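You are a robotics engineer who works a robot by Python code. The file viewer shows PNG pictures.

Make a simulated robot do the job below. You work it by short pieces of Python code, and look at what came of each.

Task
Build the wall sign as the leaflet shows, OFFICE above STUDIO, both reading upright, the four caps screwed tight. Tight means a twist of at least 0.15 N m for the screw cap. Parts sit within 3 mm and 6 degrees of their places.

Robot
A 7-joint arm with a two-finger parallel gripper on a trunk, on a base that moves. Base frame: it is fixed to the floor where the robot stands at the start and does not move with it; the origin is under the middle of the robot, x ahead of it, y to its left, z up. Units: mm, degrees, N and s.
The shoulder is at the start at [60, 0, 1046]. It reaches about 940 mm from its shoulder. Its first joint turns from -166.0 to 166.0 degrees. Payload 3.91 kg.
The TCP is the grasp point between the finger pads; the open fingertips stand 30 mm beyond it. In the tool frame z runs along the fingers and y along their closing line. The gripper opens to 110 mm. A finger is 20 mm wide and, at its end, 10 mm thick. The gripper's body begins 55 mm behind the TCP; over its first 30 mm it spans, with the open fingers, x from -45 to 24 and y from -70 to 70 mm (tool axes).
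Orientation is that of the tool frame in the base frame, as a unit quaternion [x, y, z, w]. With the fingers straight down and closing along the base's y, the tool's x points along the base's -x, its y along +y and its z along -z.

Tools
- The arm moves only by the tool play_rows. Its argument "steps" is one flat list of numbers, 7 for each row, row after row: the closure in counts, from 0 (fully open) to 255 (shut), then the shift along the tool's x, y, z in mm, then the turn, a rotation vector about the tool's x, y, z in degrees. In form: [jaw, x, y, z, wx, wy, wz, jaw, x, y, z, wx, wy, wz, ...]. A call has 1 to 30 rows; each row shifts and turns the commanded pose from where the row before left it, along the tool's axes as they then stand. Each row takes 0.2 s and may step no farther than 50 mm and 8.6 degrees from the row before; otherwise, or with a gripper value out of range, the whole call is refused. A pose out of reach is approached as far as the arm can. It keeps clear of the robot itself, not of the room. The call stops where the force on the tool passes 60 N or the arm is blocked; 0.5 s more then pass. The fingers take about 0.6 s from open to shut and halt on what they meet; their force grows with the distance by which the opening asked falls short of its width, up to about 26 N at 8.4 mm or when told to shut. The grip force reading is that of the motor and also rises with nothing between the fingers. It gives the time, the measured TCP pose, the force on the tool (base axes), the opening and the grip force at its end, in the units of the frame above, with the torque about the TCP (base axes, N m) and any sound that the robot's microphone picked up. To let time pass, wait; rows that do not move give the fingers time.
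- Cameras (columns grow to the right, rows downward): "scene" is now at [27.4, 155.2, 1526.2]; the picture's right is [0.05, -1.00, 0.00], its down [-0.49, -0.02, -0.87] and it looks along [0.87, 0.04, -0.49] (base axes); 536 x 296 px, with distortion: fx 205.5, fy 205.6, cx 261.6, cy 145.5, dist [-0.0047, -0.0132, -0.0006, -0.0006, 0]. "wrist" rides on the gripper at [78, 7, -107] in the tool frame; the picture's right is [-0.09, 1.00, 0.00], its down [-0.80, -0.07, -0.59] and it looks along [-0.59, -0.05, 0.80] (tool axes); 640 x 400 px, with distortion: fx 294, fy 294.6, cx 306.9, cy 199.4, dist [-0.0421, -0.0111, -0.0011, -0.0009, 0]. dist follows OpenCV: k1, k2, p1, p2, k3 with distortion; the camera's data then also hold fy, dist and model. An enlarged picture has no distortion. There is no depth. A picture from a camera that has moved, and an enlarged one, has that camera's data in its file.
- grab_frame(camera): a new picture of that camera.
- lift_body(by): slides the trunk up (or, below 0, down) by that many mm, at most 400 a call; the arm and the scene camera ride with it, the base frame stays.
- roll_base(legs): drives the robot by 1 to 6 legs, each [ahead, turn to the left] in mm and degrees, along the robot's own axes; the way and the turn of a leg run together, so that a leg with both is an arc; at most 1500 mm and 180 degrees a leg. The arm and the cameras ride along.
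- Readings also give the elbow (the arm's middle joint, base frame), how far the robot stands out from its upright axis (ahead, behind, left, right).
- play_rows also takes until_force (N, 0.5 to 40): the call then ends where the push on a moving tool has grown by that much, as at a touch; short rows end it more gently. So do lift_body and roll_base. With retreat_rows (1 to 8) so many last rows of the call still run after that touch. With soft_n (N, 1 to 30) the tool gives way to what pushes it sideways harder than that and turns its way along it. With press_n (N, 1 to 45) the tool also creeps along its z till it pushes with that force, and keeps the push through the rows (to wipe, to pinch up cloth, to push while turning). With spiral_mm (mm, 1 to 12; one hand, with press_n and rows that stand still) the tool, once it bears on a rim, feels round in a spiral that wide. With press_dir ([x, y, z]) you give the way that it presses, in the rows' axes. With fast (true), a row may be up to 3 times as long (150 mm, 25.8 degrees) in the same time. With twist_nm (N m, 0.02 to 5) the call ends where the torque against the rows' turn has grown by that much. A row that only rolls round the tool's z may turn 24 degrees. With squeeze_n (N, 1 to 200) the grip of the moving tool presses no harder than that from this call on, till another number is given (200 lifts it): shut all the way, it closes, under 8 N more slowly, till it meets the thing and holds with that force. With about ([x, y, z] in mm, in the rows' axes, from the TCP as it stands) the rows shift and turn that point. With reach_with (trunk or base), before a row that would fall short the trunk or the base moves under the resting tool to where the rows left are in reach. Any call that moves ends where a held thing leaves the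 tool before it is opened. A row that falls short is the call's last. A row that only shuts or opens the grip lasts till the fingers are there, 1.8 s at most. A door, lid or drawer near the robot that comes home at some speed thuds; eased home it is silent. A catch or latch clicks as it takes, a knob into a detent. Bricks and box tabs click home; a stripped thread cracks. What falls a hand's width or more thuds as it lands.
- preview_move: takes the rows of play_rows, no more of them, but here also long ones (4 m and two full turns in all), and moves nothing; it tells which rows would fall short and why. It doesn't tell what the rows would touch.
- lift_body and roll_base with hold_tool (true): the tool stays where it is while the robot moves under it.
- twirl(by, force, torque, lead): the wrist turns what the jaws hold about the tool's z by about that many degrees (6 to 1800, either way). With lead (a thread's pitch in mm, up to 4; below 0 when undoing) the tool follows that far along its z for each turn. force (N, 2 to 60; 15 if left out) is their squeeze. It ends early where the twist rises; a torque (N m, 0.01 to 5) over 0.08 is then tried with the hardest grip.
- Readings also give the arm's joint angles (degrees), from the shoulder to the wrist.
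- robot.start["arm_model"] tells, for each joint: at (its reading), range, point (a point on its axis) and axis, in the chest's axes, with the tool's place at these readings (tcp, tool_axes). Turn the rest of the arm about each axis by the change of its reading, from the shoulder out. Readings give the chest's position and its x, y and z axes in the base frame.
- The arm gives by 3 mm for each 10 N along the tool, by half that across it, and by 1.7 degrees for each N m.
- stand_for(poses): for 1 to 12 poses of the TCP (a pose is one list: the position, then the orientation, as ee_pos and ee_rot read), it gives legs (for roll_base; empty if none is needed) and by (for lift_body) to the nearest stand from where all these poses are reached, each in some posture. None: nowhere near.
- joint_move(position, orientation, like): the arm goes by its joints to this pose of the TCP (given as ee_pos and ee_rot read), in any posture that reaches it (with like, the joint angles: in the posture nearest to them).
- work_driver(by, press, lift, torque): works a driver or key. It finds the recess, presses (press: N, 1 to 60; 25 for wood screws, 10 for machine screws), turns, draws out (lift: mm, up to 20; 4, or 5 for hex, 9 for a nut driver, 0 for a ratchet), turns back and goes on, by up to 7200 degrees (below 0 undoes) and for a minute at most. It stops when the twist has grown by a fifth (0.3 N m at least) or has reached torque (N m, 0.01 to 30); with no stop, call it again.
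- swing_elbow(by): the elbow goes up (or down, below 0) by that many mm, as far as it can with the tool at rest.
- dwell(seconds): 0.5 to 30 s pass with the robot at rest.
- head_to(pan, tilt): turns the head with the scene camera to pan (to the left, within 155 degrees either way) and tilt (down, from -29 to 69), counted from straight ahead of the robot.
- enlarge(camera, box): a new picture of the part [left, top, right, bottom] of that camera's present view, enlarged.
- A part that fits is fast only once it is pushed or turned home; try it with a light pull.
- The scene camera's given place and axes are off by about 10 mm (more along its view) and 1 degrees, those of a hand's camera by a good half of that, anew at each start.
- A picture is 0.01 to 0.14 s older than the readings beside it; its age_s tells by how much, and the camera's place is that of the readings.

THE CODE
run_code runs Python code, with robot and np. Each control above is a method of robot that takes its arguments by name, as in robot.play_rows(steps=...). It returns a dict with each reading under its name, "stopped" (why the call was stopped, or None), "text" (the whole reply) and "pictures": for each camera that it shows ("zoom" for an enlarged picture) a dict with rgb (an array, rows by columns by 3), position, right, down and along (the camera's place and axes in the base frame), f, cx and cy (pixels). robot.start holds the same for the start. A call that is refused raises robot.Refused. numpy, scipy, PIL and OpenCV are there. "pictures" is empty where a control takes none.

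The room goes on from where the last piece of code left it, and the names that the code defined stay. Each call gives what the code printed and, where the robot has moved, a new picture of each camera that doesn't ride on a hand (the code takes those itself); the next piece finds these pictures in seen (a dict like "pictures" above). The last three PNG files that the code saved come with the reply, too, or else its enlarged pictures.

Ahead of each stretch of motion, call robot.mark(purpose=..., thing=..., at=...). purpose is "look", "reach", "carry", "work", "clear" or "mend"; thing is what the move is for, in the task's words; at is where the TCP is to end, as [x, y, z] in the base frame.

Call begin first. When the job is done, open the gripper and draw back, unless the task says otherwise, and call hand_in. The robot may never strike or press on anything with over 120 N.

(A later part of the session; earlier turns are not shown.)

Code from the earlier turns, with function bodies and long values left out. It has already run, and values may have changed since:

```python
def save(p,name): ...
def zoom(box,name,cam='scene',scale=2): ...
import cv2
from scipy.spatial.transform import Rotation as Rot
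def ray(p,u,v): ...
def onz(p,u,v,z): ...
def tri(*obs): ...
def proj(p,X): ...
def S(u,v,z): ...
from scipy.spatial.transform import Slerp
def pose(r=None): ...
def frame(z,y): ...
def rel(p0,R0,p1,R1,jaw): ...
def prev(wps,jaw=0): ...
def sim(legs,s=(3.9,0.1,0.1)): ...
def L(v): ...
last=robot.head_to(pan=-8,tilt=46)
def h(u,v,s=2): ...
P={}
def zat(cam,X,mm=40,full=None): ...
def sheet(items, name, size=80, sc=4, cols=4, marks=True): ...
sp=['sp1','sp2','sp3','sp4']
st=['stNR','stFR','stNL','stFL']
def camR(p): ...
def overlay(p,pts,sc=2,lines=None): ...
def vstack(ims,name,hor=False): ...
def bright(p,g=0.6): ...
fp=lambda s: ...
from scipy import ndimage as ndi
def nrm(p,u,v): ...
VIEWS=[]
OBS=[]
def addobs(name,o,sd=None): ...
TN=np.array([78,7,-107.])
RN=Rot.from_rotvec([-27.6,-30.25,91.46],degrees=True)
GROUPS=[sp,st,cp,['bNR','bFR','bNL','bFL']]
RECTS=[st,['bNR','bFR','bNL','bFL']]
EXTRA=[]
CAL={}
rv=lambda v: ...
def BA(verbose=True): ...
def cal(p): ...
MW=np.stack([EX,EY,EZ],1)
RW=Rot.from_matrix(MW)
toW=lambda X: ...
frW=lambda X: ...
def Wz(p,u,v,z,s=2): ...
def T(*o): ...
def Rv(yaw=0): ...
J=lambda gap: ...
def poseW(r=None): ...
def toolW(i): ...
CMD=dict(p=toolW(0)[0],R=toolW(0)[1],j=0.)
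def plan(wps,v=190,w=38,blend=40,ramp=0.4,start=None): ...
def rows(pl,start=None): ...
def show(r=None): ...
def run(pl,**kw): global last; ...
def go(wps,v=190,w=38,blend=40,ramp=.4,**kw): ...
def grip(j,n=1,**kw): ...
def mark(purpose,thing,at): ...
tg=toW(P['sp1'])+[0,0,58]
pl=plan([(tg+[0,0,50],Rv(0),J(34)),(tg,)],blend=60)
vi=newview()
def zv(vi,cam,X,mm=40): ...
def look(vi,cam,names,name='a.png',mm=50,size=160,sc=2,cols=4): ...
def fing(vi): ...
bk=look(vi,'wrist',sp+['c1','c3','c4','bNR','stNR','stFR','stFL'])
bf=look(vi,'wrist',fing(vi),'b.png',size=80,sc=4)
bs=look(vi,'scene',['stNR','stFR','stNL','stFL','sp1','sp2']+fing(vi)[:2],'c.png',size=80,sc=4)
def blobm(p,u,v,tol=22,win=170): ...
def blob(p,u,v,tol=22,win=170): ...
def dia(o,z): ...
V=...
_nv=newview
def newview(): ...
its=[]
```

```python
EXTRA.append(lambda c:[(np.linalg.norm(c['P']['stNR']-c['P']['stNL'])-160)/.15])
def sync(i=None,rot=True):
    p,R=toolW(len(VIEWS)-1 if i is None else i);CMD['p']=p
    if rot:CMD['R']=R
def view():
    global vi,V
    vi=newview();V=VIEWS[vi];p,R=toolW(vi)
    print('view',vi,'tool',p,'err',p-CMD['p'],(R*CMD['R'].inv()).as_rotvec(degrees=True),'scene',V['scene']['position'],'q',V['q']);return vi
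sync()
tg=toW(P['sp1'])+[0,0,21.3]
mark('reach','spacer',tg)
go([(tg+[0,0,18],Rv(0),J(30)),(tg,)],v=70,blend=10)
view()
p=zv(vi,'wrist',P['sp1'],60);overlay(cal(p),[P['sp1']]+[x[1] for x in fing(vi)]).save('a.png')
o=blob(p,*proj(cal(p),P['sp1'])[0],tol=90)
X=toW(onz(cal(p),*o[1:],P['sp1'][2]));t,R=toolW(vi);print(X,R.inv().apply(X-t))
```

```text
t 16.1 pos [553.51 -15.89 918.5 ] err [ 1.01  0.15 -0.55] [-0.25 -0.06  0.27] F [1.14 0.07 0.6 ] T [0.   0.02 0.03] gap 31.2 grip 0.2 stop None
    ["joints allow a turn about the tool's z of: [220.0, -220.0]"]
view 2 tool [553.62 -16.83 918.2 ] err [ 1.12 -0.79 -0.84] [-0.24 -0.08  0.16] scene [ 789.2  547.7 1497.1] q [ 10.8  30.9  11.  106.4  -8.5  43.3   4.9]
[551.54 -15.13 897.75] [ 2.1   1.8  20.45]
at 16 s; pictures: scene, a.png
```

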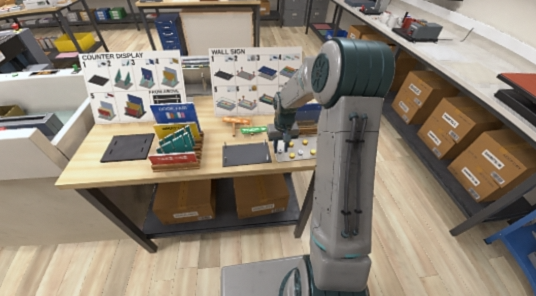

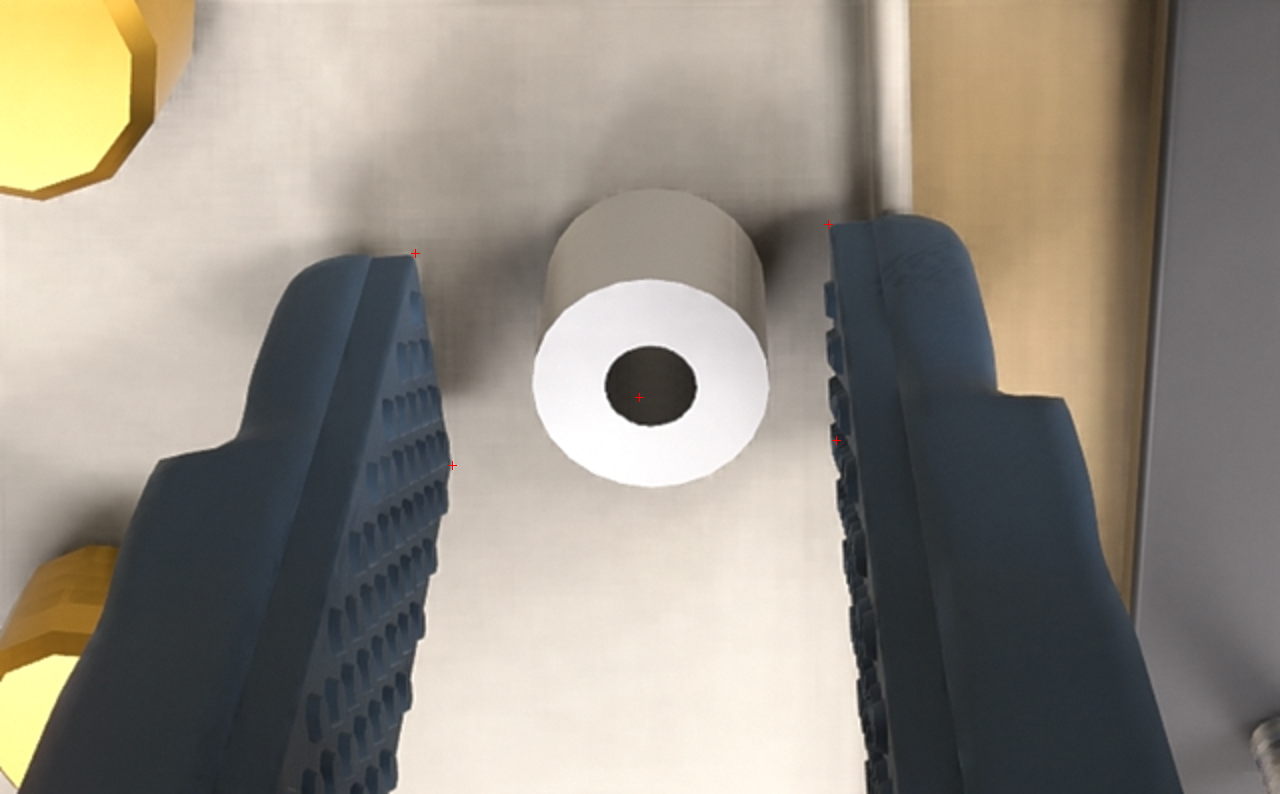

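```python
addobs('sp1',o,1.0)
def auto(n,tol,cam='wrist',mm=50,add=True,d=None,X=None):
    X=P[n] if X is None else X
    p=zv(vi,cam,X,mm);u,v=proj(cal(p),X)[0];H,W=p['rgb'].shape[:2]
    if not(5<u<W-5 and 5<v<H-5):return None
    d=d or (7 if n[:2]=='sp' else 3.8 if n[:2]=='st' else 18.2)
    c=cal(p);pxmm=p['f']/((X-c['position'])@c['along']);best=None
    for r in (0,1.3,2.6,4):
        for a in (np.arange(0,6.28,1.047 if r<2 else .52) if r else [0]):
            uu,vv=u+r*pxmm*np.cos(a),v+r*pxmm*np.sin(a)
            if not(3<uu<W-3 and 3<vv<H-3):continue
            o=blob(p,uu,vv,tol,win=d*pxmm*1.8);dd=dia(o,X[2])
            if abs(dd/d-1)<.12:
                xs,ys=blobm(p,uu,vv,tol,d*pxmm*1.8)
                D=np.outer((xs-c['cx'])/c['f'],c['right'])+np.outer((ys-c['cy'])/c['f'],c['down'])+c['along'];Q=(D*(X[2]-c['position'][2])/D[:,2:])[:,:2]
                ev=4*np.sqrt(np.linalg.eigvalsh(np.cov(Q.T)))
                if ev[1]/ev[0]<1.18:best=o;break
        if best:break
    if best and add:addobs(n,best,1.0 if cam=='wrist' else .6)
    return best
its=[]
for n,tol in [('stNR',18),('sp2',90),('c1',30),('c4',22),('sp4',80)]:
    o=auto(n,tol)
    if o:its.append((n,o[0],o[1:]))
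sheet(its,'b.png',200,1,cols=5)
BA(False)
def held(d,tol,z0):
    t,R=toolW(vi);X=frW(t+R.apply([0,0,z0]));o=auto('held',tol,add=False,d=d,X=X,mm=50)
    c=cal(o[0]);oo,dd=ray(c,*o[1:]);ot=R.inv().apply(toW(oo)-t);dt=R.inv().apply(dd@MW)
    return ot+dt*(z0-ot[2])/dt[2],o
z0=toolW(vi)[0][2]-P['sp1'][2];print('z0',z0,toW(P['stFL']))
sync();grip(255)
tg=toW(P['stFL'])+[2,0,z0+18+5]
mark('carry','spacer',tg-[0,0,40])
p=CMD['p']
go([([p[0],p[1],980],Rv(0)),([tg[0],tg[1],980],),(tg,)],blend=22)
view();hp,o=held(7,90,z0);print(hp)
overlay(cal(V['wrist']),list(P.values())).save('a.png')
```

```text
z0 21.599518755970735 [602.05 199.94 917.77]
t 16.6 pos [553.61 -15.91 918.3 ] err [-0.26  1.22 -0.34] [0.02 0.05 0.16] F [-0.14 -0.18 -0.8 ] T [-0.03 -0.01 -0.01] gap 17.1 grip 25.6 stop None
    ['mean force: [-0.11, 0.67, 0.4]', "joints allow a turn about the tool's z of: [220.0, -220.0]"]
t 19.0 pos [605.14 197.68 961.3 ] err [ 1.09 -2.26 -1.07] [0.27 0.22 0.11] F [-0.31 -0.04 -0.3 ] T [-0.04  0.03  0.  ] gap 17.1 grip 26.0 stop None
    ["joints allow a turn about the tool's z of: [190.0, -230.0]"]
view 3 tool [605.34 197.47 961.45] err [ 1.3  -2.47 -0.92] [0.23 0.25 0.08] scene [ 789.2  547.6 1496.9] q [ -9.9  38.4  14.6  84.9 -10.2  58.1  26.9]
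[ 1.16 -0.27 21.6 ]
at 19 s; pictures: scene, b.png, a.png
```

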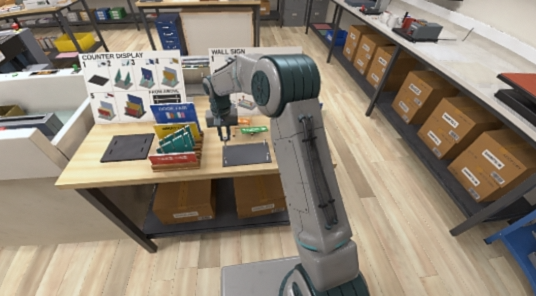

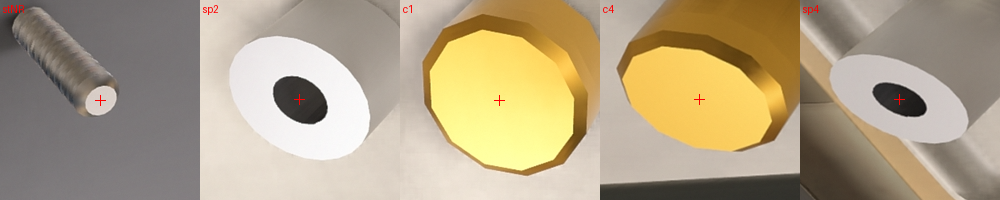

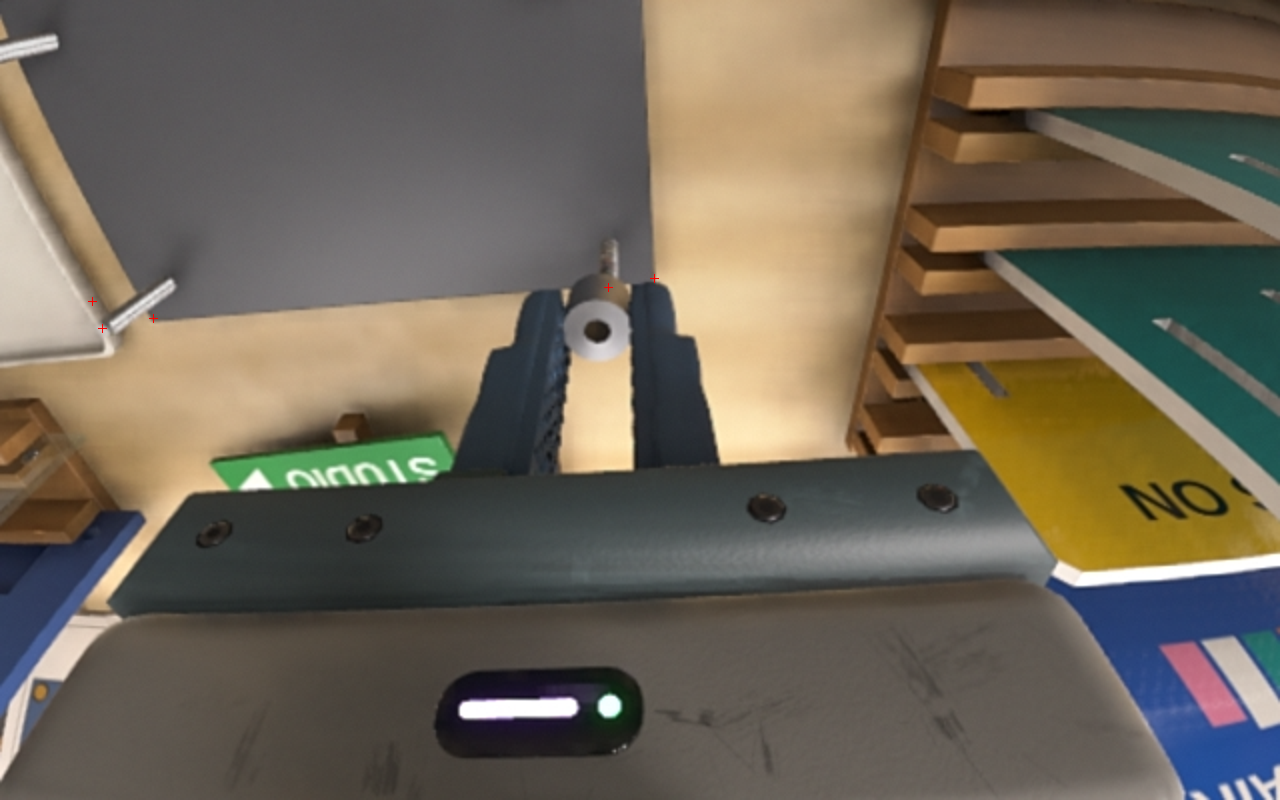

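```python
def circ(Xw,r,R=None):
    a=np.linspace(0,2*np.pi,49);c=np.stack([r*np.cos(a),r*np.sin(a),0*a],1)
    return frW(np.array(Xw)+(R.apply(c) if R is not None else c))
def pair(stud,hp,r=9,H=18,zb=882.2,name='a.png',mm=60):
    t,R=toolW(vi);S=toW(P[stud]);ims=[];ps=[]
    for cam in('wrist','scene'):
        p=zv(vi,cam,frW(S+[0,0,0]),mm);ps.append(p)
        ims.append(overlay(cal(p),[],2,[circ(S,1.9),circ([S[0],S[1],zb],3),circ(t+R.apply(hp),r,R),circ(t+R.apply(hp+[0,0,H]),r,R)]))
    ims=[i.crop((i.width//2-300,0,i.width//2+300,i.height)) for i in ims]
    vstack(ims,name,True);return ps
pw,ps=pair('stFL',hp)
bs=look(vi,'scene',['stNR','stFR','stNL','bNL','bFL']+fing(vi)[:2]+[('held',frW(toolW(vi)[0]+toolW(vi)[1].apply(hp)))],'c.png',size=80,sc=4)
bk=look(vi,'wrist',['stFR','bFR'],'b.png')
```

```text
at 19 s; pictures: a.png, c.png, b.png
```

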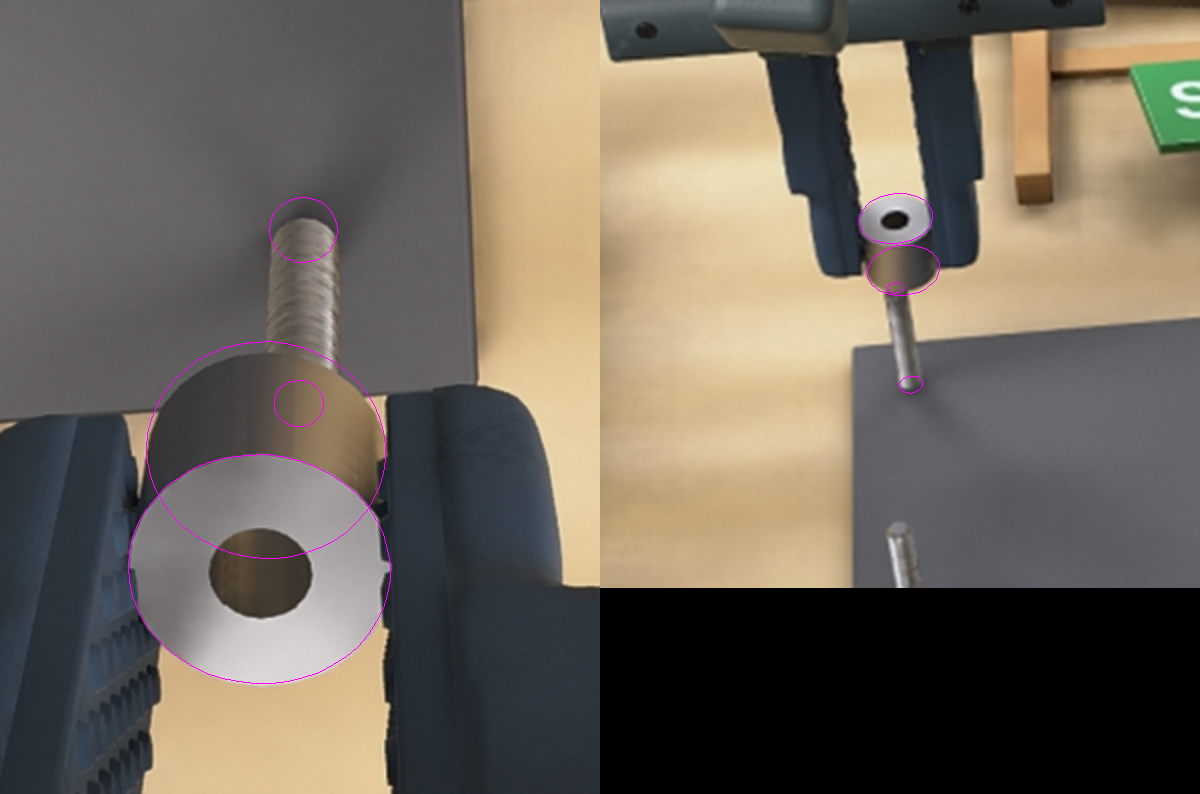

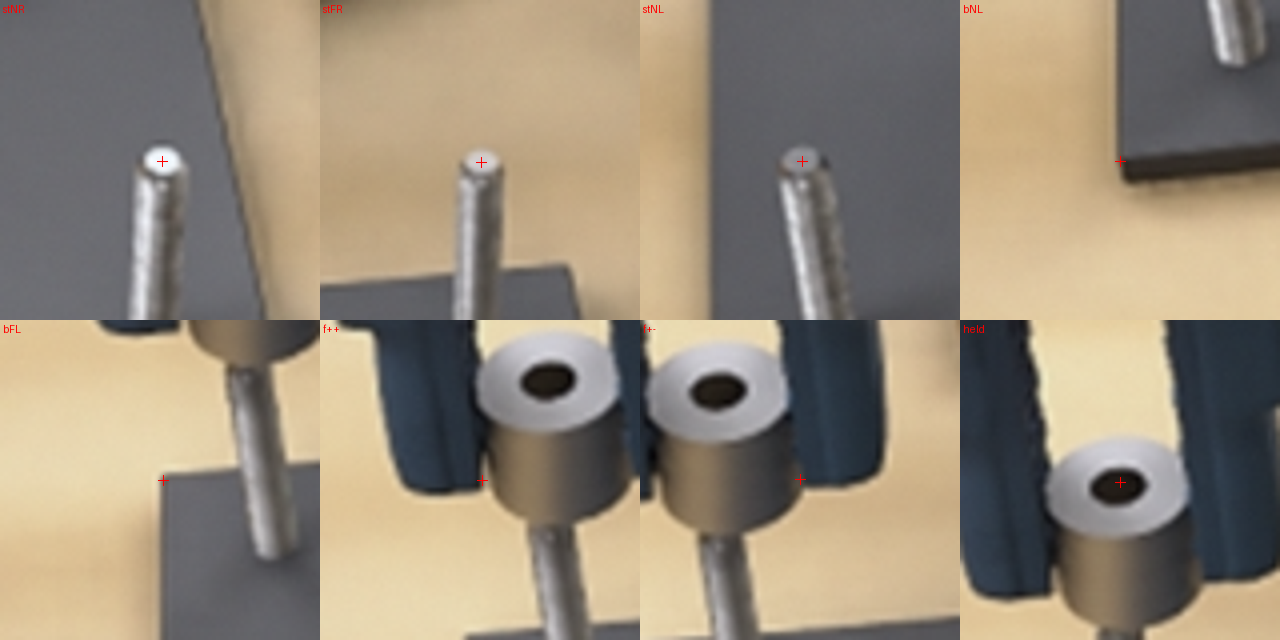

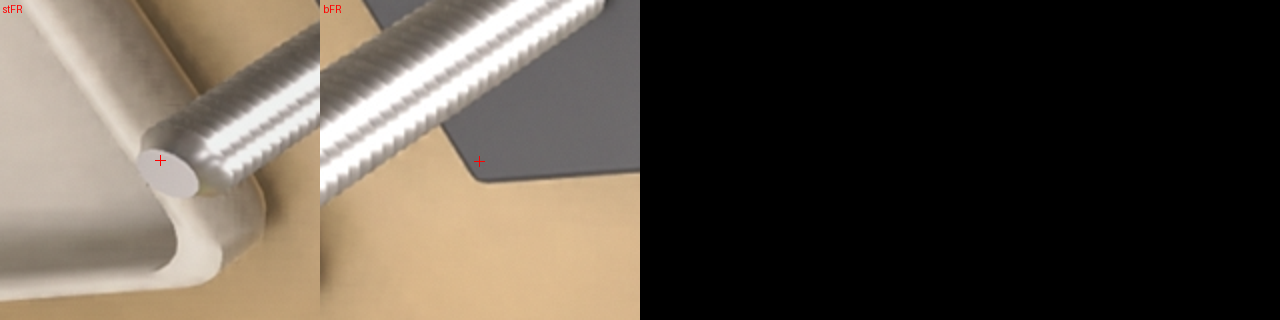

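```python
for n,q in [('stNR',(162,161)),('stFR',(481,161.5)),('stNL',(802,161))]:addobs(n,bs(*q),.5)
addobs('stFR',bk(168,174),1.)
# held parts: a point tied to the tool's z ; stud feet: near edge of the stud on the plate
HELD={};FEET={}
def addheld(vi,ow,os_,z0,sd=.6):
    n='h%d'%vi;t,R=toolW(vi);P[n]=frW(t+R.apply([0,0,z0]));addobs(n,ow,1.);HELD[n]=(vi,z0,sd)
    if os_:addobs(n,os_,.5)
    return n
def addfoot(stud,o,sd=1.):
    n='ft%d%s%s'%(o[0]['view'],o[0]['cam'][0],stud);d=cal(o[0])['position']-P[stud];d[2]=0;d*=3/np.linalg.norm(d)
    P[n]=P[stud]+d-[0,0,35];FEET[n]=(stud,d);addobs(n,o,sd)
def ex2(c):
    r=[]
    for n,(i,z0,sd) in HELD.items():p,R=c['tool'][i];r.append((R.inv().apply(c['P'][n]-p)[2]-z0)/sd)
    for n,(s,d) in FEET.items():
        r+=list((c['P'][n]-c['P'][s]-d)[:2]/.15);r.append((c['P'][n][2]-c['P']['bNR'][2])/.2)
    return r
EXTRA.append(ex2)
hn=addheld(vi,o,blob(*bs(1117,486),tol=70),z0)
addfoot('stFL',(pw,*h(303+340,218)));addfoot('stFL',bs(1277,559),.6);addfoot('stNL',bs(1241,66),.6)
OBS[:]=[(a,b,c,d,e*(2.5 if c[0]=='b' else 1)) for a,b,c,d,e in OBS]
BA()
t,R=toolW(vi);print('held',toW(P[hn]),R.inv().apply(toW(P[hn])-t),'stud',toW(P['stFL']),t,(R*Rv(0).inv()).as_rotvec(degrees=True))
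```

```text
cost 3779.674657120426 145
wrist [-0.64  4.52 -6.74  0.17 -0.14 -0.53] +- [0.4  0.25 0.7  0.12 0.09 0.09]
scene [ 7.9  -7.24  1.31 -0.54 -0.16 -1.09] +- [1.25 1.41 1.62 0.1  0.09 0.09]
rest [-0.13 -0.17  0.18 -0.02  0.06  0.08 -0.31 -1.74  0.49 -0.89]
view 0 [ 0.24  0.42 -0.36 -0.02  0.22 -0.33  0.03  0.06 -0.16  0.03  0.05  0.05]
view 1 [ 0.07  0.49  0.15 -0.02  0.02 -0.32 -0.11 -0.02 -0.02  0.01  0.04  0.02]
view 2 [-1.39 -0.22 -0.13  0.06 -0.05 -0.03 -0.   -0.    0.    0.   -0.   -0.  ]
view 3 [ 0.57 -1.3  -0.39 -0.06 -0.16  0.55  0.07 -0.04  0.18 -0.04 -0.09 -0.07]
bFL [973.04 -10.42 901.93] [0.84 1.4  0.8 ]
bFR [794.73 -49.86 901.93] [0.78 1.13 0.8 ]
bNL [951.04  89.04 901.93] [0.9  0.88 0.8 ]
bNR [772.73  49.6  901.94] [0.68 0.89 0.8 ]
c1 [697.48   8.84 896.69] [0.32 0.43 0.81]
c2 [701.36 -52.37 896.69] [0.37 0.55 0.81]
c3 [613.15 -17.83 896.69] [0.41 0.57 0.81]
c4 [641.23 -70.26 896.69] [0.4  0.6  0.81]
ft3sstFL [963.25 -15.22 905.79] [0.36 0.5  0.8 ]
ft3sstNL [948.98  69.15 899.29] [0.36 0.49 0.8 ]
ft3wstFL [966.86 -10.5  900.97] [0.34 0.48 0.82]
h3 [966.27 -19.87 937.86] [0.35 0.59 0.63]
sp1 [745.79  -9.63 898.57] [0.3  0.42 0.79]
sp2 [664.26  -7.4  898.57] [0.33 0.46 0.78]
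sp3 [566.16 -31.75 898.58] [0.45 0.59 0.79]
sp4 [581.38 -85.54 898.58] [0.46 0.65 0.79]
stFL [966.83 -14.89 918.15] [0.33 0.48 0.69]
stFR [810.91 -48.23 918.1 ] [0.31 0.39 0.69]
stNL [949.97  64.42 918.28] [0.34 0.46 0.69]
stNR [793.95  30.96 918.25] [0.29 0.35 0.69]
big (0, 'wrist', 'stNR', array([ 0.5 , -2.36]), array([ 0.06, -0.29]))
big (0, 'scene', 'stFR', array([-1.36, -2.25]), array([-0.48, -0.8 ]))
big (0, 'wrist', 'stFR', array([1.72, 3.49]), array([0.23, 0.47]))
big (0, 'wrist', 'stNL', array([-2.06, -4.13]), array([-0.26, -0.53]))
big (0, 'scene', 'stFL', array([ 1.03, -2.87]), array([ 0.36, -1.  ]))
big (0, 'wrist', 'stFL', array([-2.17,  2.96]), array([-0.3 ,  0.41]))
big (0, 'scene', 'f++', array([-3.17,  2.32]), array([-1.04,  0.76]))
big (0, 'scene', 'f+-', array([-0.35,  2.3 ]), array([-0.12,  0.77]))
big (0, 'scene', 'bNR', array([ 2.86, -3.85]), array([ 4.26, -5.73]))
big (0, 'scene', 'bFR', array([ 2.87, -1.67]), array([ 4.64, -2.71]))
big (0, 'scene', 'bNL', array([ 4.16, -3.18]), array([ 6.03, -4.62]))
big (0, 'scene', 'bFL', array([ 3.78, -1.35]), array([ 5.98, -2.14]))
big (0, 'wrist', 'bFR', array([ 2.36, -1.28]), array([ 2.58, -1.39]))
big (0, 'wrist', 'bNL', array([ 4.78, -1.68]), array([ 4.41, -1.55]))
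big (1, 'scene', 'stFR', array([-0.56, -2.27]), array([-0.17, -0.69]))
big (1, 'scene', 'stFL', array([ 2.12, -2.48]), array([ 0.64, -0.74]))
big (3, 'scene', 'stNR', array([ 6.06, -0.05]), array([ 1.44, -0.01]))
big (3, 'scene', 'stFR', array([ 7.67, -4.16]), array([ 1.95, -1.06]))
big (3, 'scene', 'stNL', array([ 8.48, -1.95]), array([ 1.98, -0.46]))
big (3, 'wrist', 'stFR', array([-1.18, -4.03]), array([-0.17, -0.59]))
big (3, 'wrist', 'h3', array([ 4.28, -3.96]), array([ 0.55, -0.51]))
big (3, 'scene', 'h3', array([ 8.15, -8.35]), array([ 2.01, -2.06]))
big (3, 'wrist', 'ft3wstFL', array([-3.35, 10.18]), array([-0.54,  1.65]))
big (3, 'scene', 'ft3sstFL', array([-40.36,  49.13]), array([-12.24,  14.9 ]))
big (3, 'scene', 'ft3sstNL', array([  1.74, -30.37]), array([ 0.49, -8.61]))
held [606.56 198.28 937.86] [-0.06  0.18 23.06] stud [601.8  199.83 918.15] [606.52 197.97 960.91] [ 0.33  0.06 -0.44]
at 19 s; pictures: none, as the robot has not moved
```

```python
addfoot('stFL',bs(277,559),.6)
BA()
t,R=toolW(vi);print('held',toW(P[hn]),R.inv().apply(toW(P[hn])-t),'stud',toW(P['stFL']),t,(R*Rv(0).inv()).as_rotvec(degrees=True))
```

```text
cost 26.58512803355759 145
wrist [-1.01  4.19 -5.1   0.29 -0.07 -0.48] +- [0.39 0.25 0.7  0.12 0.09 0.09]
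scene [-0.08 -0.88 -4.17 -0.08  0.45 -0.66] +- [1.28 1.42 1.63 0.1  0.09 0.09]
rest [-0.13 -0.17  0.18 -0.02  0.08  0.05 -0.3   0.31  0.08 -0.03]
view 0 [ 0.65  0.09 -1.31 -0.03 -0.01 -0.04  0.01 -0.02  0.04  0.01 -0.01  0.  ]
view 1 [ 0.16 -0.16  0.32 -0.07  0.01 -0.15 -0.01  0.03 -0.01 -0.01  0.    0.  ]
view 2 [-1.17 -0.75  0.15  0.01 -0.06  0.17  0.    0.   -0.   -0.    0.    0.  ]
view 3 [-0.22  0.17  0.13  0.01  0.08  0.05 -0.   -0.01 -0.02 -0.    0.   -0.  ]
bFL [983.38 -25.91 883.56] [0.87 1.46 0.82]
bFR [798.53 -64.1  883.56] [0.82 1.18 0.82]
bNL [961.43  80.34 883.56] [0.93 0.92 0.82]
bNR [776.58  42.15 883.57] [0.71 0.91 0.81]
c1 [697.6    8.62 895.31] [0.32 0.43 0.81]
c2 [701.22 -52.75 895.3 ] [0.37 0.55 0.81]
c3 [613.16 -17.5  895.3 ] [0.41 0.57 0.81]
c4 [641.   -70.24 895.3 ] [0.41 0.6  0.81]
ft3sstFL [966.12 -12.93 883.56] [0.36 0.5  0.81]
ft3sstNL [950.    65.41 883.56] [0.36 0.49 0.81]
ft3wstFL [966.73 -12.86 883.6 ] [0.34 0.49 0.84]
h3 [964.73 -17.13 939.92] [0.35 0.58 0.63]
sp1 [745.93 -10.24 896.95] [0.3  0.42 0.78]
sp2 [664.23  -7.56 896.95] [0.33 0.46 0.78]
sp3 [566.01 -31.41 896.95] [0.45 0.59 0.78]
sp4 [580.95 -85.39 896.95] [0.46 0.65 0.78]
stFL [967.03 -15.8  917.57] [0.33 0.48 0.69]
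stFR [810.3  -48.1  917.57] [0.31 0.39 0.69]
stNL [950.88  62.54 917.58] [0.34 0.46 0.69]
stNR [794.15  30.23 917.58] [0.29 0.35 0.69]
held [603.56 197.32 939.92] [ 1.25 -0.27 21.51] stud [602.72 199.84 917.57] [604.93 197.49 961.43] [0.25 0.29 0.06]
at 19 s; pictures: none, as the robot has not moved
```

```python
def heldscene(d,tol,hp):
    t,R=toolW(vi);X=frW(t+R.apply(hp));return auto('held',tol,cam='scene',add=False,d=d,X=X)
sync();hp=R.inv().apply(toW(P[hn])-t);S=toW(P['stFL'])
tg=S+[0,0,16+1.5]-Rv(0).apply(hp)
go([(tg,Rv(0))],v=30)
view();os_=heldscene(7,70,hp);t,R=toolW(vi);print(t+R.apply(hp)-S,toW(onz(cal(os_[0]),*os_[1:],t[2]-hp[2]))-S)
pw,ps=pair('stFL',hp,H=16,zb=883.6)
```

```text
t 19.9 pos [602.42 202.32 957.6 ] err [-1.56  2.21  1.02] [-0.27 -0.22  0.2 ] F [ 0.79  0.35 -0.5 ] T [-0.05  0.01 -0.05] gap 17.1 grip 26.4 stop None
    ["joints allow a turn about the tool's z of: [190.0, -230.0]"]
view 4 tool [603.15 202.36 957.57] err [-0.82  2.25  0.99] [-0.26 -0.19  0.17] scene [ 789.5  547.7 1496.9] q [-10.8  38.5  14.1  85.3 -10.9  57.4  28. ]
[-0.75  2.15 18.49] [-0.45  2.02 18.49]
at 20 s; pictures: scene, a.png
```

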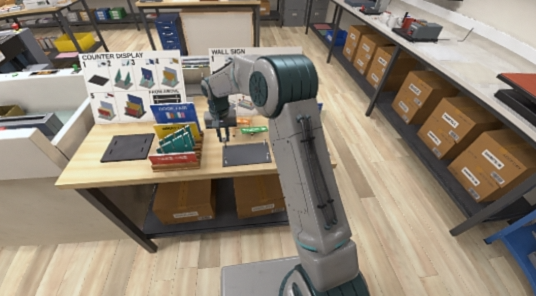

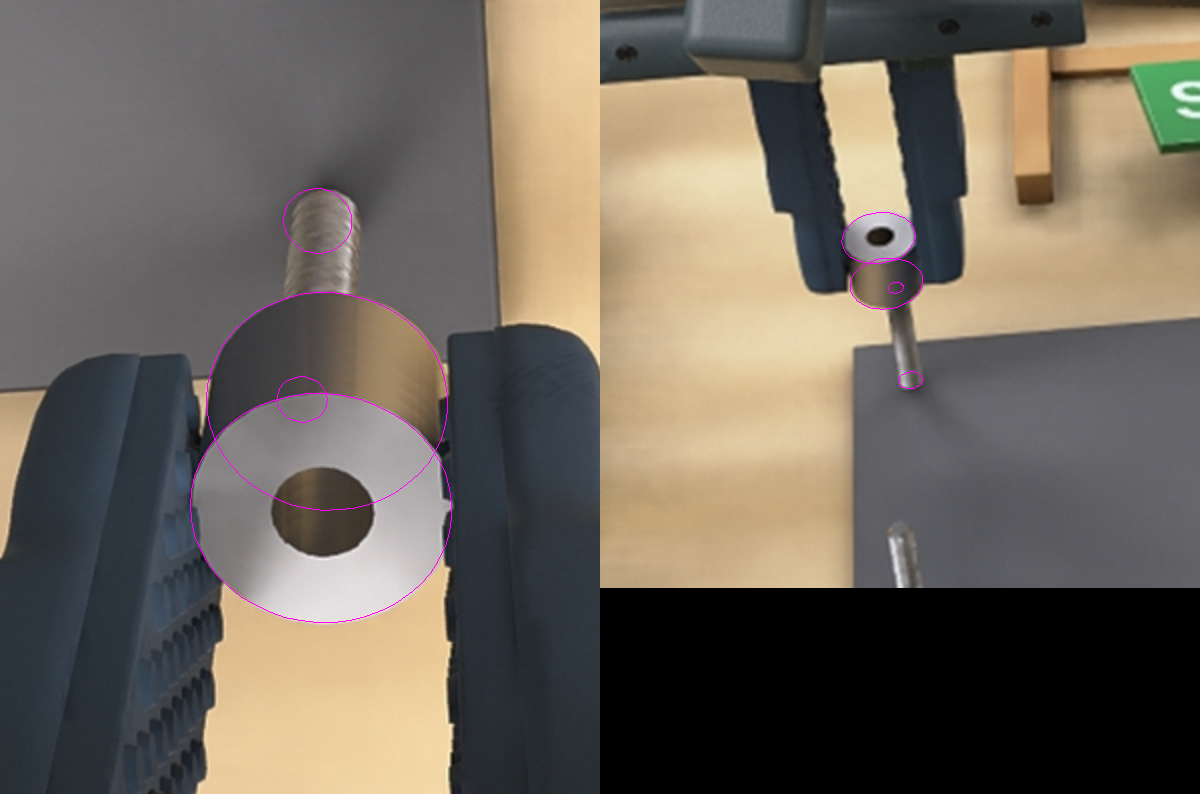

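```python
sync();CMD['p']=CMD['p']+[0.1,-0.5,0]
xy=S-Rv(0).apply(hp)
zend=883.6+16+hp[2]
mark('carry','spacer',[xy[0],xy[1],zend])
pl=[(np.array([xy[0],xy[1],z]),Rv(0),255) for z in [957.3,956.3,954.8,952.8,950,946,941,936,931,927,924,922.3,zend+.3]]
run(pl,until_force=5)
view();pw,ps=pair('stFL',hp,H=16,zb=883.6)
```

```text
t 22.9 pos [605.17 200.33 923.2 ] err [1.2  0.22 1.79] [ 0.18  0.14 -0.38] F [-0.53 -0.6   0.3 ] T [-0.01  0.04  0.04] gap 17.1 grip 25.9 stop None
    ["joints allow a turn about the tool's z of: [190.0, -230.0]"]
view 5 tool [605.16 200.07 923.05] err [ 1.18 -0.04  1.65] [ 0.19  0.2  -0.38] scene [ 789.3  547.7 1496.9] q [-10.7  41.4  13.6  86.5 -10.8  53.5  28.1]
at 23 s; pictures: scene, a.png
```

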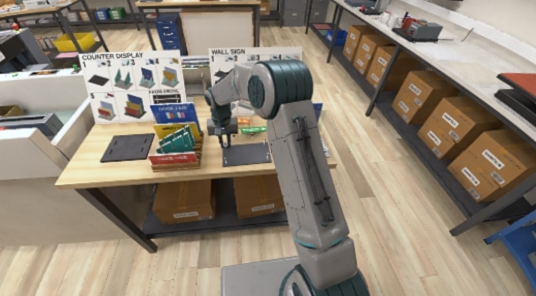

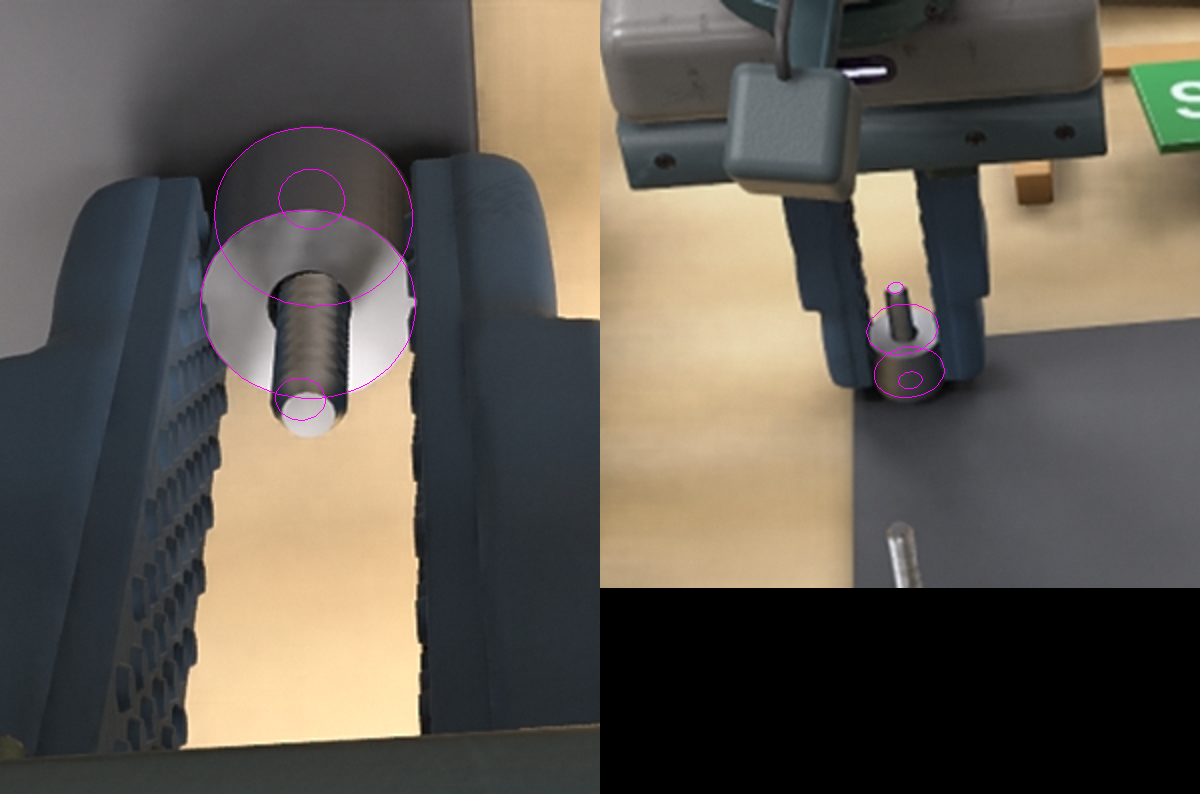

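```python
o=auto('stFL',18);print(o is not None)
def scenestuds():
    for n in st:
        o=auto(n,45,'scene')
BA(False);t,R=toolW(vi);print(t,toW(P['stFL']))
p=CMD['p'].copy()
mark('clear','spacer',[p[0],p[1],965])
run([(p-[0,0,.7],CMD['R'],255),(p-[0,0,.7],CMD['R'],J(30))])
tg=toW(P['sp2'])+[0,0,21.5]
mark('reach','spacer',tg)
go([([p[0],p[1],968],),([tg[0],tg[1],968],Rv(-40),J(31)),(tg,)],blend=20,ramp=.7)
view()
def chk(n,tol):
    o=auto(n,tol,mm=70);X=toW(onz(cal(o[0]),*o[1:],P[n][2]));t,R=toolW(vi);print(n,'in tool',R.inv().apply(X-t));overlay(cal(o[0]),[P[n]],1).save('a.png');return R.inv().apply(X-t)
hp=chk('sp2',90)
```

```text
True
[604.51 199.73 922.72] [603.19 199.93 917.63]
t 23.6 pos [604.73 201.13 920.7 ] err [ 0.75  1.02 -0.01] [ 0.18  0.14 -0.38] F [-0.71 -0.47  0.9 ] T [0.   0.01 0.01] gap 30.0 grip 0.1 stop None
    ["joints allow a turn about the tool's z of: [190.0, -230.0]"]
t 26.9 pos [530.89 -96.79 918.6 ] err [-2.63 -1.87  0.14] [ 0.15 -0.07 -0.32] F [0.39 0.43 0.  ] T [ 0.03 -0.01  0.  ] gap 30.0 grip 0.1 stop None
    ["joints allow a turn about the tool's z of: [190.0, -250.0]"]
view 6 tool [530.61 -96.23 918.97] err [-2.91 -1.31  0.51] [ 0.18  0.04 -0.32] scene [ 789.1  547.4 1496.9] q [ 12.6  29.1   0.8 108.9  -0.4  42.1  29. ]
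sp2 in tool [-0.37  0.69 22.01]
at 27 s; pictures: scene, a.png
```

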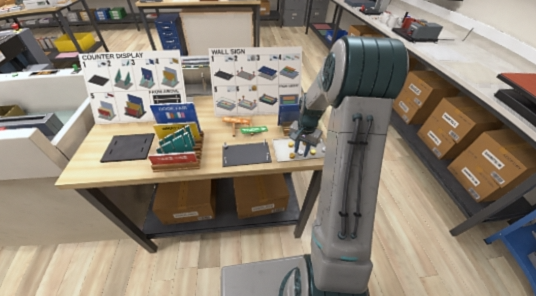

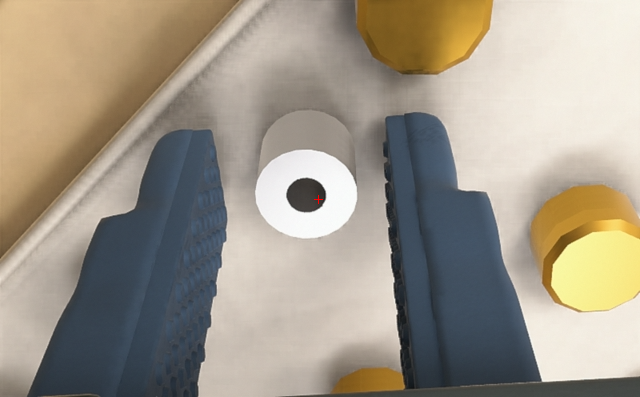

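```python
import inspect,time
def BA(verbose=False,sp_=1.2,sr=.2):
    names=sorted({o[2] for o in OBS if o[2][:2] not in('f+','f-')});nv=len(VIEWS)
    cW=Rot.concatenate([camR(V['wrist']) for V in VIEWS]);cS=Rot.concatenate([camR(V['scene']) for V in VIEWS]);tR=Rot.concatenate([V['R'] for V in VIEWS])
    tp=np.array([V['p'] for V in VIEWS]);wp=np.array([V['wrist']['position'] for V in VIEWS]);spp=np.array([V['scene']['position'] for V in VIEWS])
    P0=np.array([P[n] for n in names]);ov=np.array([o[0] for o in OBS]);ow=np.array([o[1]=='wrist' for o in OBS]);of=np.array([o[2][:2] in('f+','f-') for o in OBS])
    oi=np.array([0 if f else names.index(o[2]) for o,f in zip(OBS,of)]);oxy=np.array([o[3] for o in OBS]);osd=np.array([o[4] for o in OBS])
    fl=np.array([[1 if o[2][1]=='+' else -1,VIEWS[o[0]]['gap']/2*(1 if o[2][2]=='+' else -1),1] for o,f in zip(OBS,of) if f])
    def res(x,det=False):
        c=dict(tw=TN+x[0:3],Rw=RN*rv(x[3:6]),ts=x[6:9].copy(),Rs=rv(x[9:12]),tn=TN+x[12:15],Rn=RN*rv(x[15:18]),fw=10+x[18],fz=30+x[19],kw=1+x[20]/100,ks=1+x[21]/100)
        d=x[22:22+12*nv].reshape(nv,12);p=tp+d[:,:3];R=tR*rv(d[:,3:6]);RM=R.as_matrix()
        wo=p+RM@c['tw'];wM=RM@c['Rw'].as_matrix();so_=spp+cS.apply(c['ts'])+d[:,6:9];sM=(cS*c['Rs']*rv(d[:,9:])).as_matrix()
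        PP=P0+x[22+12*nv:].reshape(-1,3);c['P']=dict(zip(names,PP));c['toolM']=(p,RM)
        r=[x[0:3]/4,x[3:6]/.6,x[6:9]/10,x[9:12]/1,x[12:15]/.3,x[15:18]/.2,[x[18]/.5,x[19]/.5,x[20]/.2,x[21]/.2]]
        r+=[(d/([sp_]*3+[sr]*3+[.2]*3+[.03]*3)).ravel(),((p+RM@c['tn']-wp)/sp_).ravel(),(((R*c['Rn']).inv()*cW).as_rotvec(degrees=True)/sr).ravel()]
        X=PP[oi];X[of]=p[ov[of]]+np.einsum('nij,nj->ni',RM[ov[of]],fl*[c['fw'],1,c['fz']])
        o=np.where(ow[:,None],wo[ov],so_[ov]);M=np.where(ow[:,None,None],wM[ov],sM[ov]);q=np.einsum('ni,nij->nj',X-o,M)
        e=q[:,:2]/q[:,2:]*np.where(ow,c['kw'],c['ks'])[:,None]-oxy;r.append((e/osd[:,None]).ravel())
        for g in GROUPS:
            z=np.array([c['P'][n][2] for n in g if n in c['P']])
            if len(z):r.append((z-z.mean())/.05)
        for g in RECTS:
            a,b,d_,e_=[c['P'][n] for n in g];r.append((a+e_-b-d_)/.05);r.append([(np.linalg.norm(a-e_)-np.linalg.norm(b-d_))/.05])
        for f in EXTRA:r.append(np.atleast_1d(f(c)))
        if det:
            c['wrist']=list(zip(wo,wM));c['scene']=list(zip(so_,sM));return c,e/osd[:,None],e*q[:,2:]
        return np.concatenate(r)
    x=np.zeros(22+12*nv+3*len(names))
    for it in range(4):
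        r0=res(x);Jm=np.stack([(res(x+1e-4*np.eye(1,len(x),k)[0])-r0)/1e-4 for k in range(len(x))],1);Hh=Jm.T@Jm
        for _ in range(3):x=x-np.linalg.solve(Hh,Jm.T@res(x))
        if it and abs((r0**2).sum()-(res(x)**2).sum())<.5:break
    c,E,Em=res(x,True);cov=np.sqrt(np.diag(np.linalg.inv(Hh)));CAL.clear();CAL.update(c);P.update(c['P'])
    print('chi2',round((res(x)**2).sum(),1),len(r0)-len(x),'wrist',x[:6],'scene',x[6:12],x[18:22])
    if verbose:
        for i in range(nv):print('view',i,x[22+12*i:34+12*i])
        for j,n in enumerate(names):print(n,toW(P[n]),cov[22+12*nv+3*j:][:3])
    for o,a,b in zip(OBS,E,Em):
        if np.abs(a).max()>2.5:print('big',o[:3],a,b)
def ex2(c):
    r=[]
    for n,(i,z0,sd) in HELD.items():r.append(((c['P'][n]-c['toolM'][0][i])@c['toolM'][1][i][:,2]-z0)/sd)
    for n,(s,d) in FEET.items():
        r+=list((c['P'][n]-c['P'][s]-d)[:2]/.15);r.append((c['P'][n][2]-c['P']['bNR'][2])/.1)
    return r
EXTRA[1]=ex2
print([auto(n,t_) is not None for n,t_ in(('c1',26),('c2',26),('stNR',18),('stFR',18),('c3',22))]);scenestuds()
t0=time.time();BA(True);print(time.time()-t0)
t,R=toolW(vi);hp=R.inv().apply(toW(P['sp2'])-t);print(hp)
```

```text
[True, True, False, True, False]
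chi2 209.0 177 wrist [-0.87  4.5  -5.25  0.25 -0.17 -0.44] scene [-1.12  1.01 -4.05  0.06  0.53 -0.59] [-0.31  0.18  0.14 -0.04]
view 0 [ 0.82  0.9  -1.59 -0.11 -0.08 -0.    0.02 -0.04  0.04  0.02 -0.01  0.  ]
view 1 [-0.02  0.39  0.67 -0.09 -0.01 -0.07 -0.02  0.03  0.01 -0.    0.   -0.  ]
view 2 [-1.41 -0.24  0.52  0.03 -0.09  0.25  0.    0.    0.    0.    0.    0.  ]
view 3 [-0.39  0.07  0.29 -0.02  0.05  0.06 -0.   -0.01 -0.01 -0.    0.    0.  ]
view 4 [ 0.19 -0.73 -0.08 -0.02  0.03  0.03  0.    0.    0.    0.    0.    0.  ]
view 5 [-1.12  0.6  -0.65 -0.01  0.07  0.02  0.    0.    0.    0.    0.    0.  ]
view 6 [ 1.72 -2.35  0.01  0.02  0.18 -0.11  0.    0.02 -0.03 -0.01 -0.   -0.  ]
bFL [616.28 213.58 883.82] [0.92 1.5  0.83]
bFR [615.9   24.96 883.82] [0.87 1.22 0.83]
bNL [507.68 213.79 883.82] [0.97 0.98 0.83]
bNR [507.31  25.18 883.82] [0.76 0.96 0.83]
c1 [522.91 -58.67 896.85] [0.43 0.52 0.8 ]
c2 [584.52 -67.72 896.84] [0.45 0.64 0.8 ]
c3 [ 531.55 -146.47  896.84] [0.51 0.67 0.8 ]
c4 [ 588.62 -129.97  896.83] [0.51 0.7  0.8 ]
ft3sstFL [599.92 199.35 883.82] [0.45 0.62 0.83]
ft3sstNL [519.81 199.56 883.82] [0.46 0.6  0.83]
ft3wstFL [599.95 199.96 883.83] [0.45 0.61 0.83]
h3 [603.67 197.17 940.13] [0.47 0.7  0.73]
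sp1 [551.67 -15.57 898.2 ] [0.42 0.52 0.78]
sp2 [532.59 -94.68 898.19] [0.44 0.56 0.78]
sp3 [ 535.65 -195.37  898.2 ] [0.56 0.71 0.78]
sp4 [ 591.37 -191.86  898.2 ] [0.58 0.77 0.78]
stFL [602.9  199.65 917.9 ] [0.43 0.6  0.7 ]
stFR [602.5   39.65 917.9 ] [0.42 0.5  0.69]
stNL [522.8  199.86 917.91] [0.44 0.58 0.69]
stNR [522.38  39.86 917.91] [0.4  0.46 0.69]
big (1, 'wrist', 'c1') [-1.11 -4.16] [-0.15 -0.56]
big (6, 'wrist', 'sp2') [-5.07 -3.47] [-0.89 -0.61]
big (6, 'wrist', 'c1') [5.1  5.76] [0.64 0.73]
0.1741955280303955
[ 1.24  0.02 20.42]
at 27 s; pictures: 146_zoom.png, 147_zoom.png, 148_zoom.png
```

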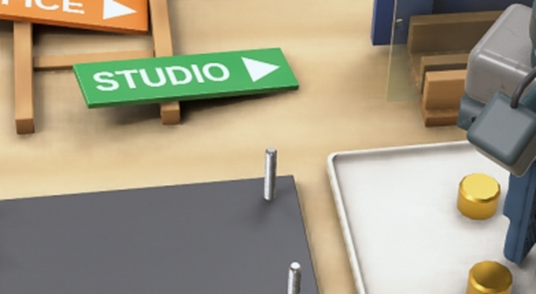

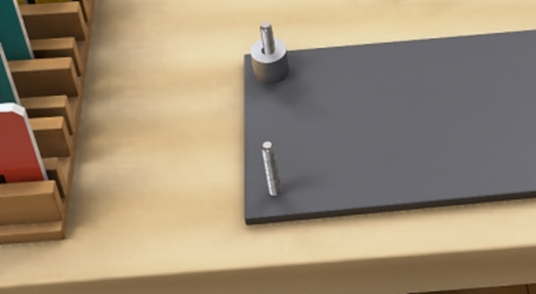

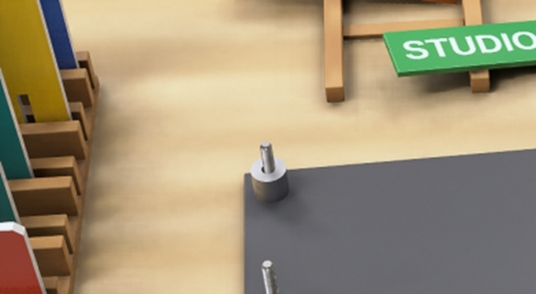

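```python
def carry_sp(stud,yaw,hp,H=16,gap=4,zc=975,thing='spacer'):
    grip(255);p=CMD['p'].copy();hq=np.array([hp[0],-.2,hp[2]])
    tg=toW(P[stud])+[0,0,H+gap]-Rv(yaw).apply(hq)
    mark('carry',thing,tg-[0,0,38 if thing=='spacer' else 8])
    go([([p[0],p[1],zc],),([tg[0],tg[1],zc+3],Rv(yaw)),(tg,)],blend=20,ramp=.7)
    view()
def meas(stud,z0,d=7,tol=90,tols=70,r=9,H=16,zb=883.6):
    global hp,hn,pw,ps
    hp,ow=held(d,tol,z0);os_=heldscene(d,tols,hp);print('scene sees held',os_ is not None)
    hn=addheld(vi,ow,os_,z0,.4);scenestuds()
    print([(n,auto(n,16) is not None) for n in st if n!=stud])
    BA();t,R=toolW(vi);hp=R.inv().apply(toW(P[hn])-t);print('hp',hp,'off',toW(P[hn])-toW(P[stud]))
    pw,ps=pair(stud,hp,r=r,H=H,zb=zb)
carry_sp('stNL',0,hp);meas('stNL',hp[2])
```

```text
t 27.4 pos [531.36 -94.54 920.2 ] err [-2.17  0.38  1.74] [ 0.15 -0.07 -0.32] F [-0.29  0.06  0.9 ] T [-0.01 -0.03  0.03] gap 17.0 grip 26.4 stop None
    ['mean force: [0.27, 0.07, 0.32]', "joints allow a turn about the tool's z of: [190.0, -250.0]"]
t 30.4 pos [523.89 201.78 959.3 ] err [-0.14  1.73  0.97] [ 0.12  0.39 -0.63] F [-0.53 -0.09 -0.2 ] T [ 0.   -0.03  0.01] gap 17.0 grip 25.9 stop None
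    ["joints allow a turn about the tool's z of: [200.0, -240.0]"]
view 7 tool [524.11 201.68 958.93] err [0.07 1.62 0.6 ] [ 0.07  0.38 -0.59] scene [ 789.3  547.7 1497.2] q [-11.5  29.1  15.1 102.   -9.2  50.3  31.4]
scene sees held True
[('stNR', True), ('stFR', False), ('stFL', False)]
chi2 210.1 189 wrist [-0.85  4.48 -5.3   0.25 -0.16 -0.45] scene [-1.08  1.02 -4.24  0.05  0.52 -0.59] [-0.3   0.15  0.14 -0.04]
big (1, 'wrist', 'c1') [-1.12 -4.16] [-0.15 -0.56]
big (6, 'wrist', 'sp2') [-5.07 -3.47] [-0.89 -0.61]
big (6, 'wrist', 'c1') [5.1  5.75] [0.64 0.73]
hp [-0.68 -0.07 20.45] off [ 2.26  1.29 20.46]
at 30 s; pictures: scene, a.png
```

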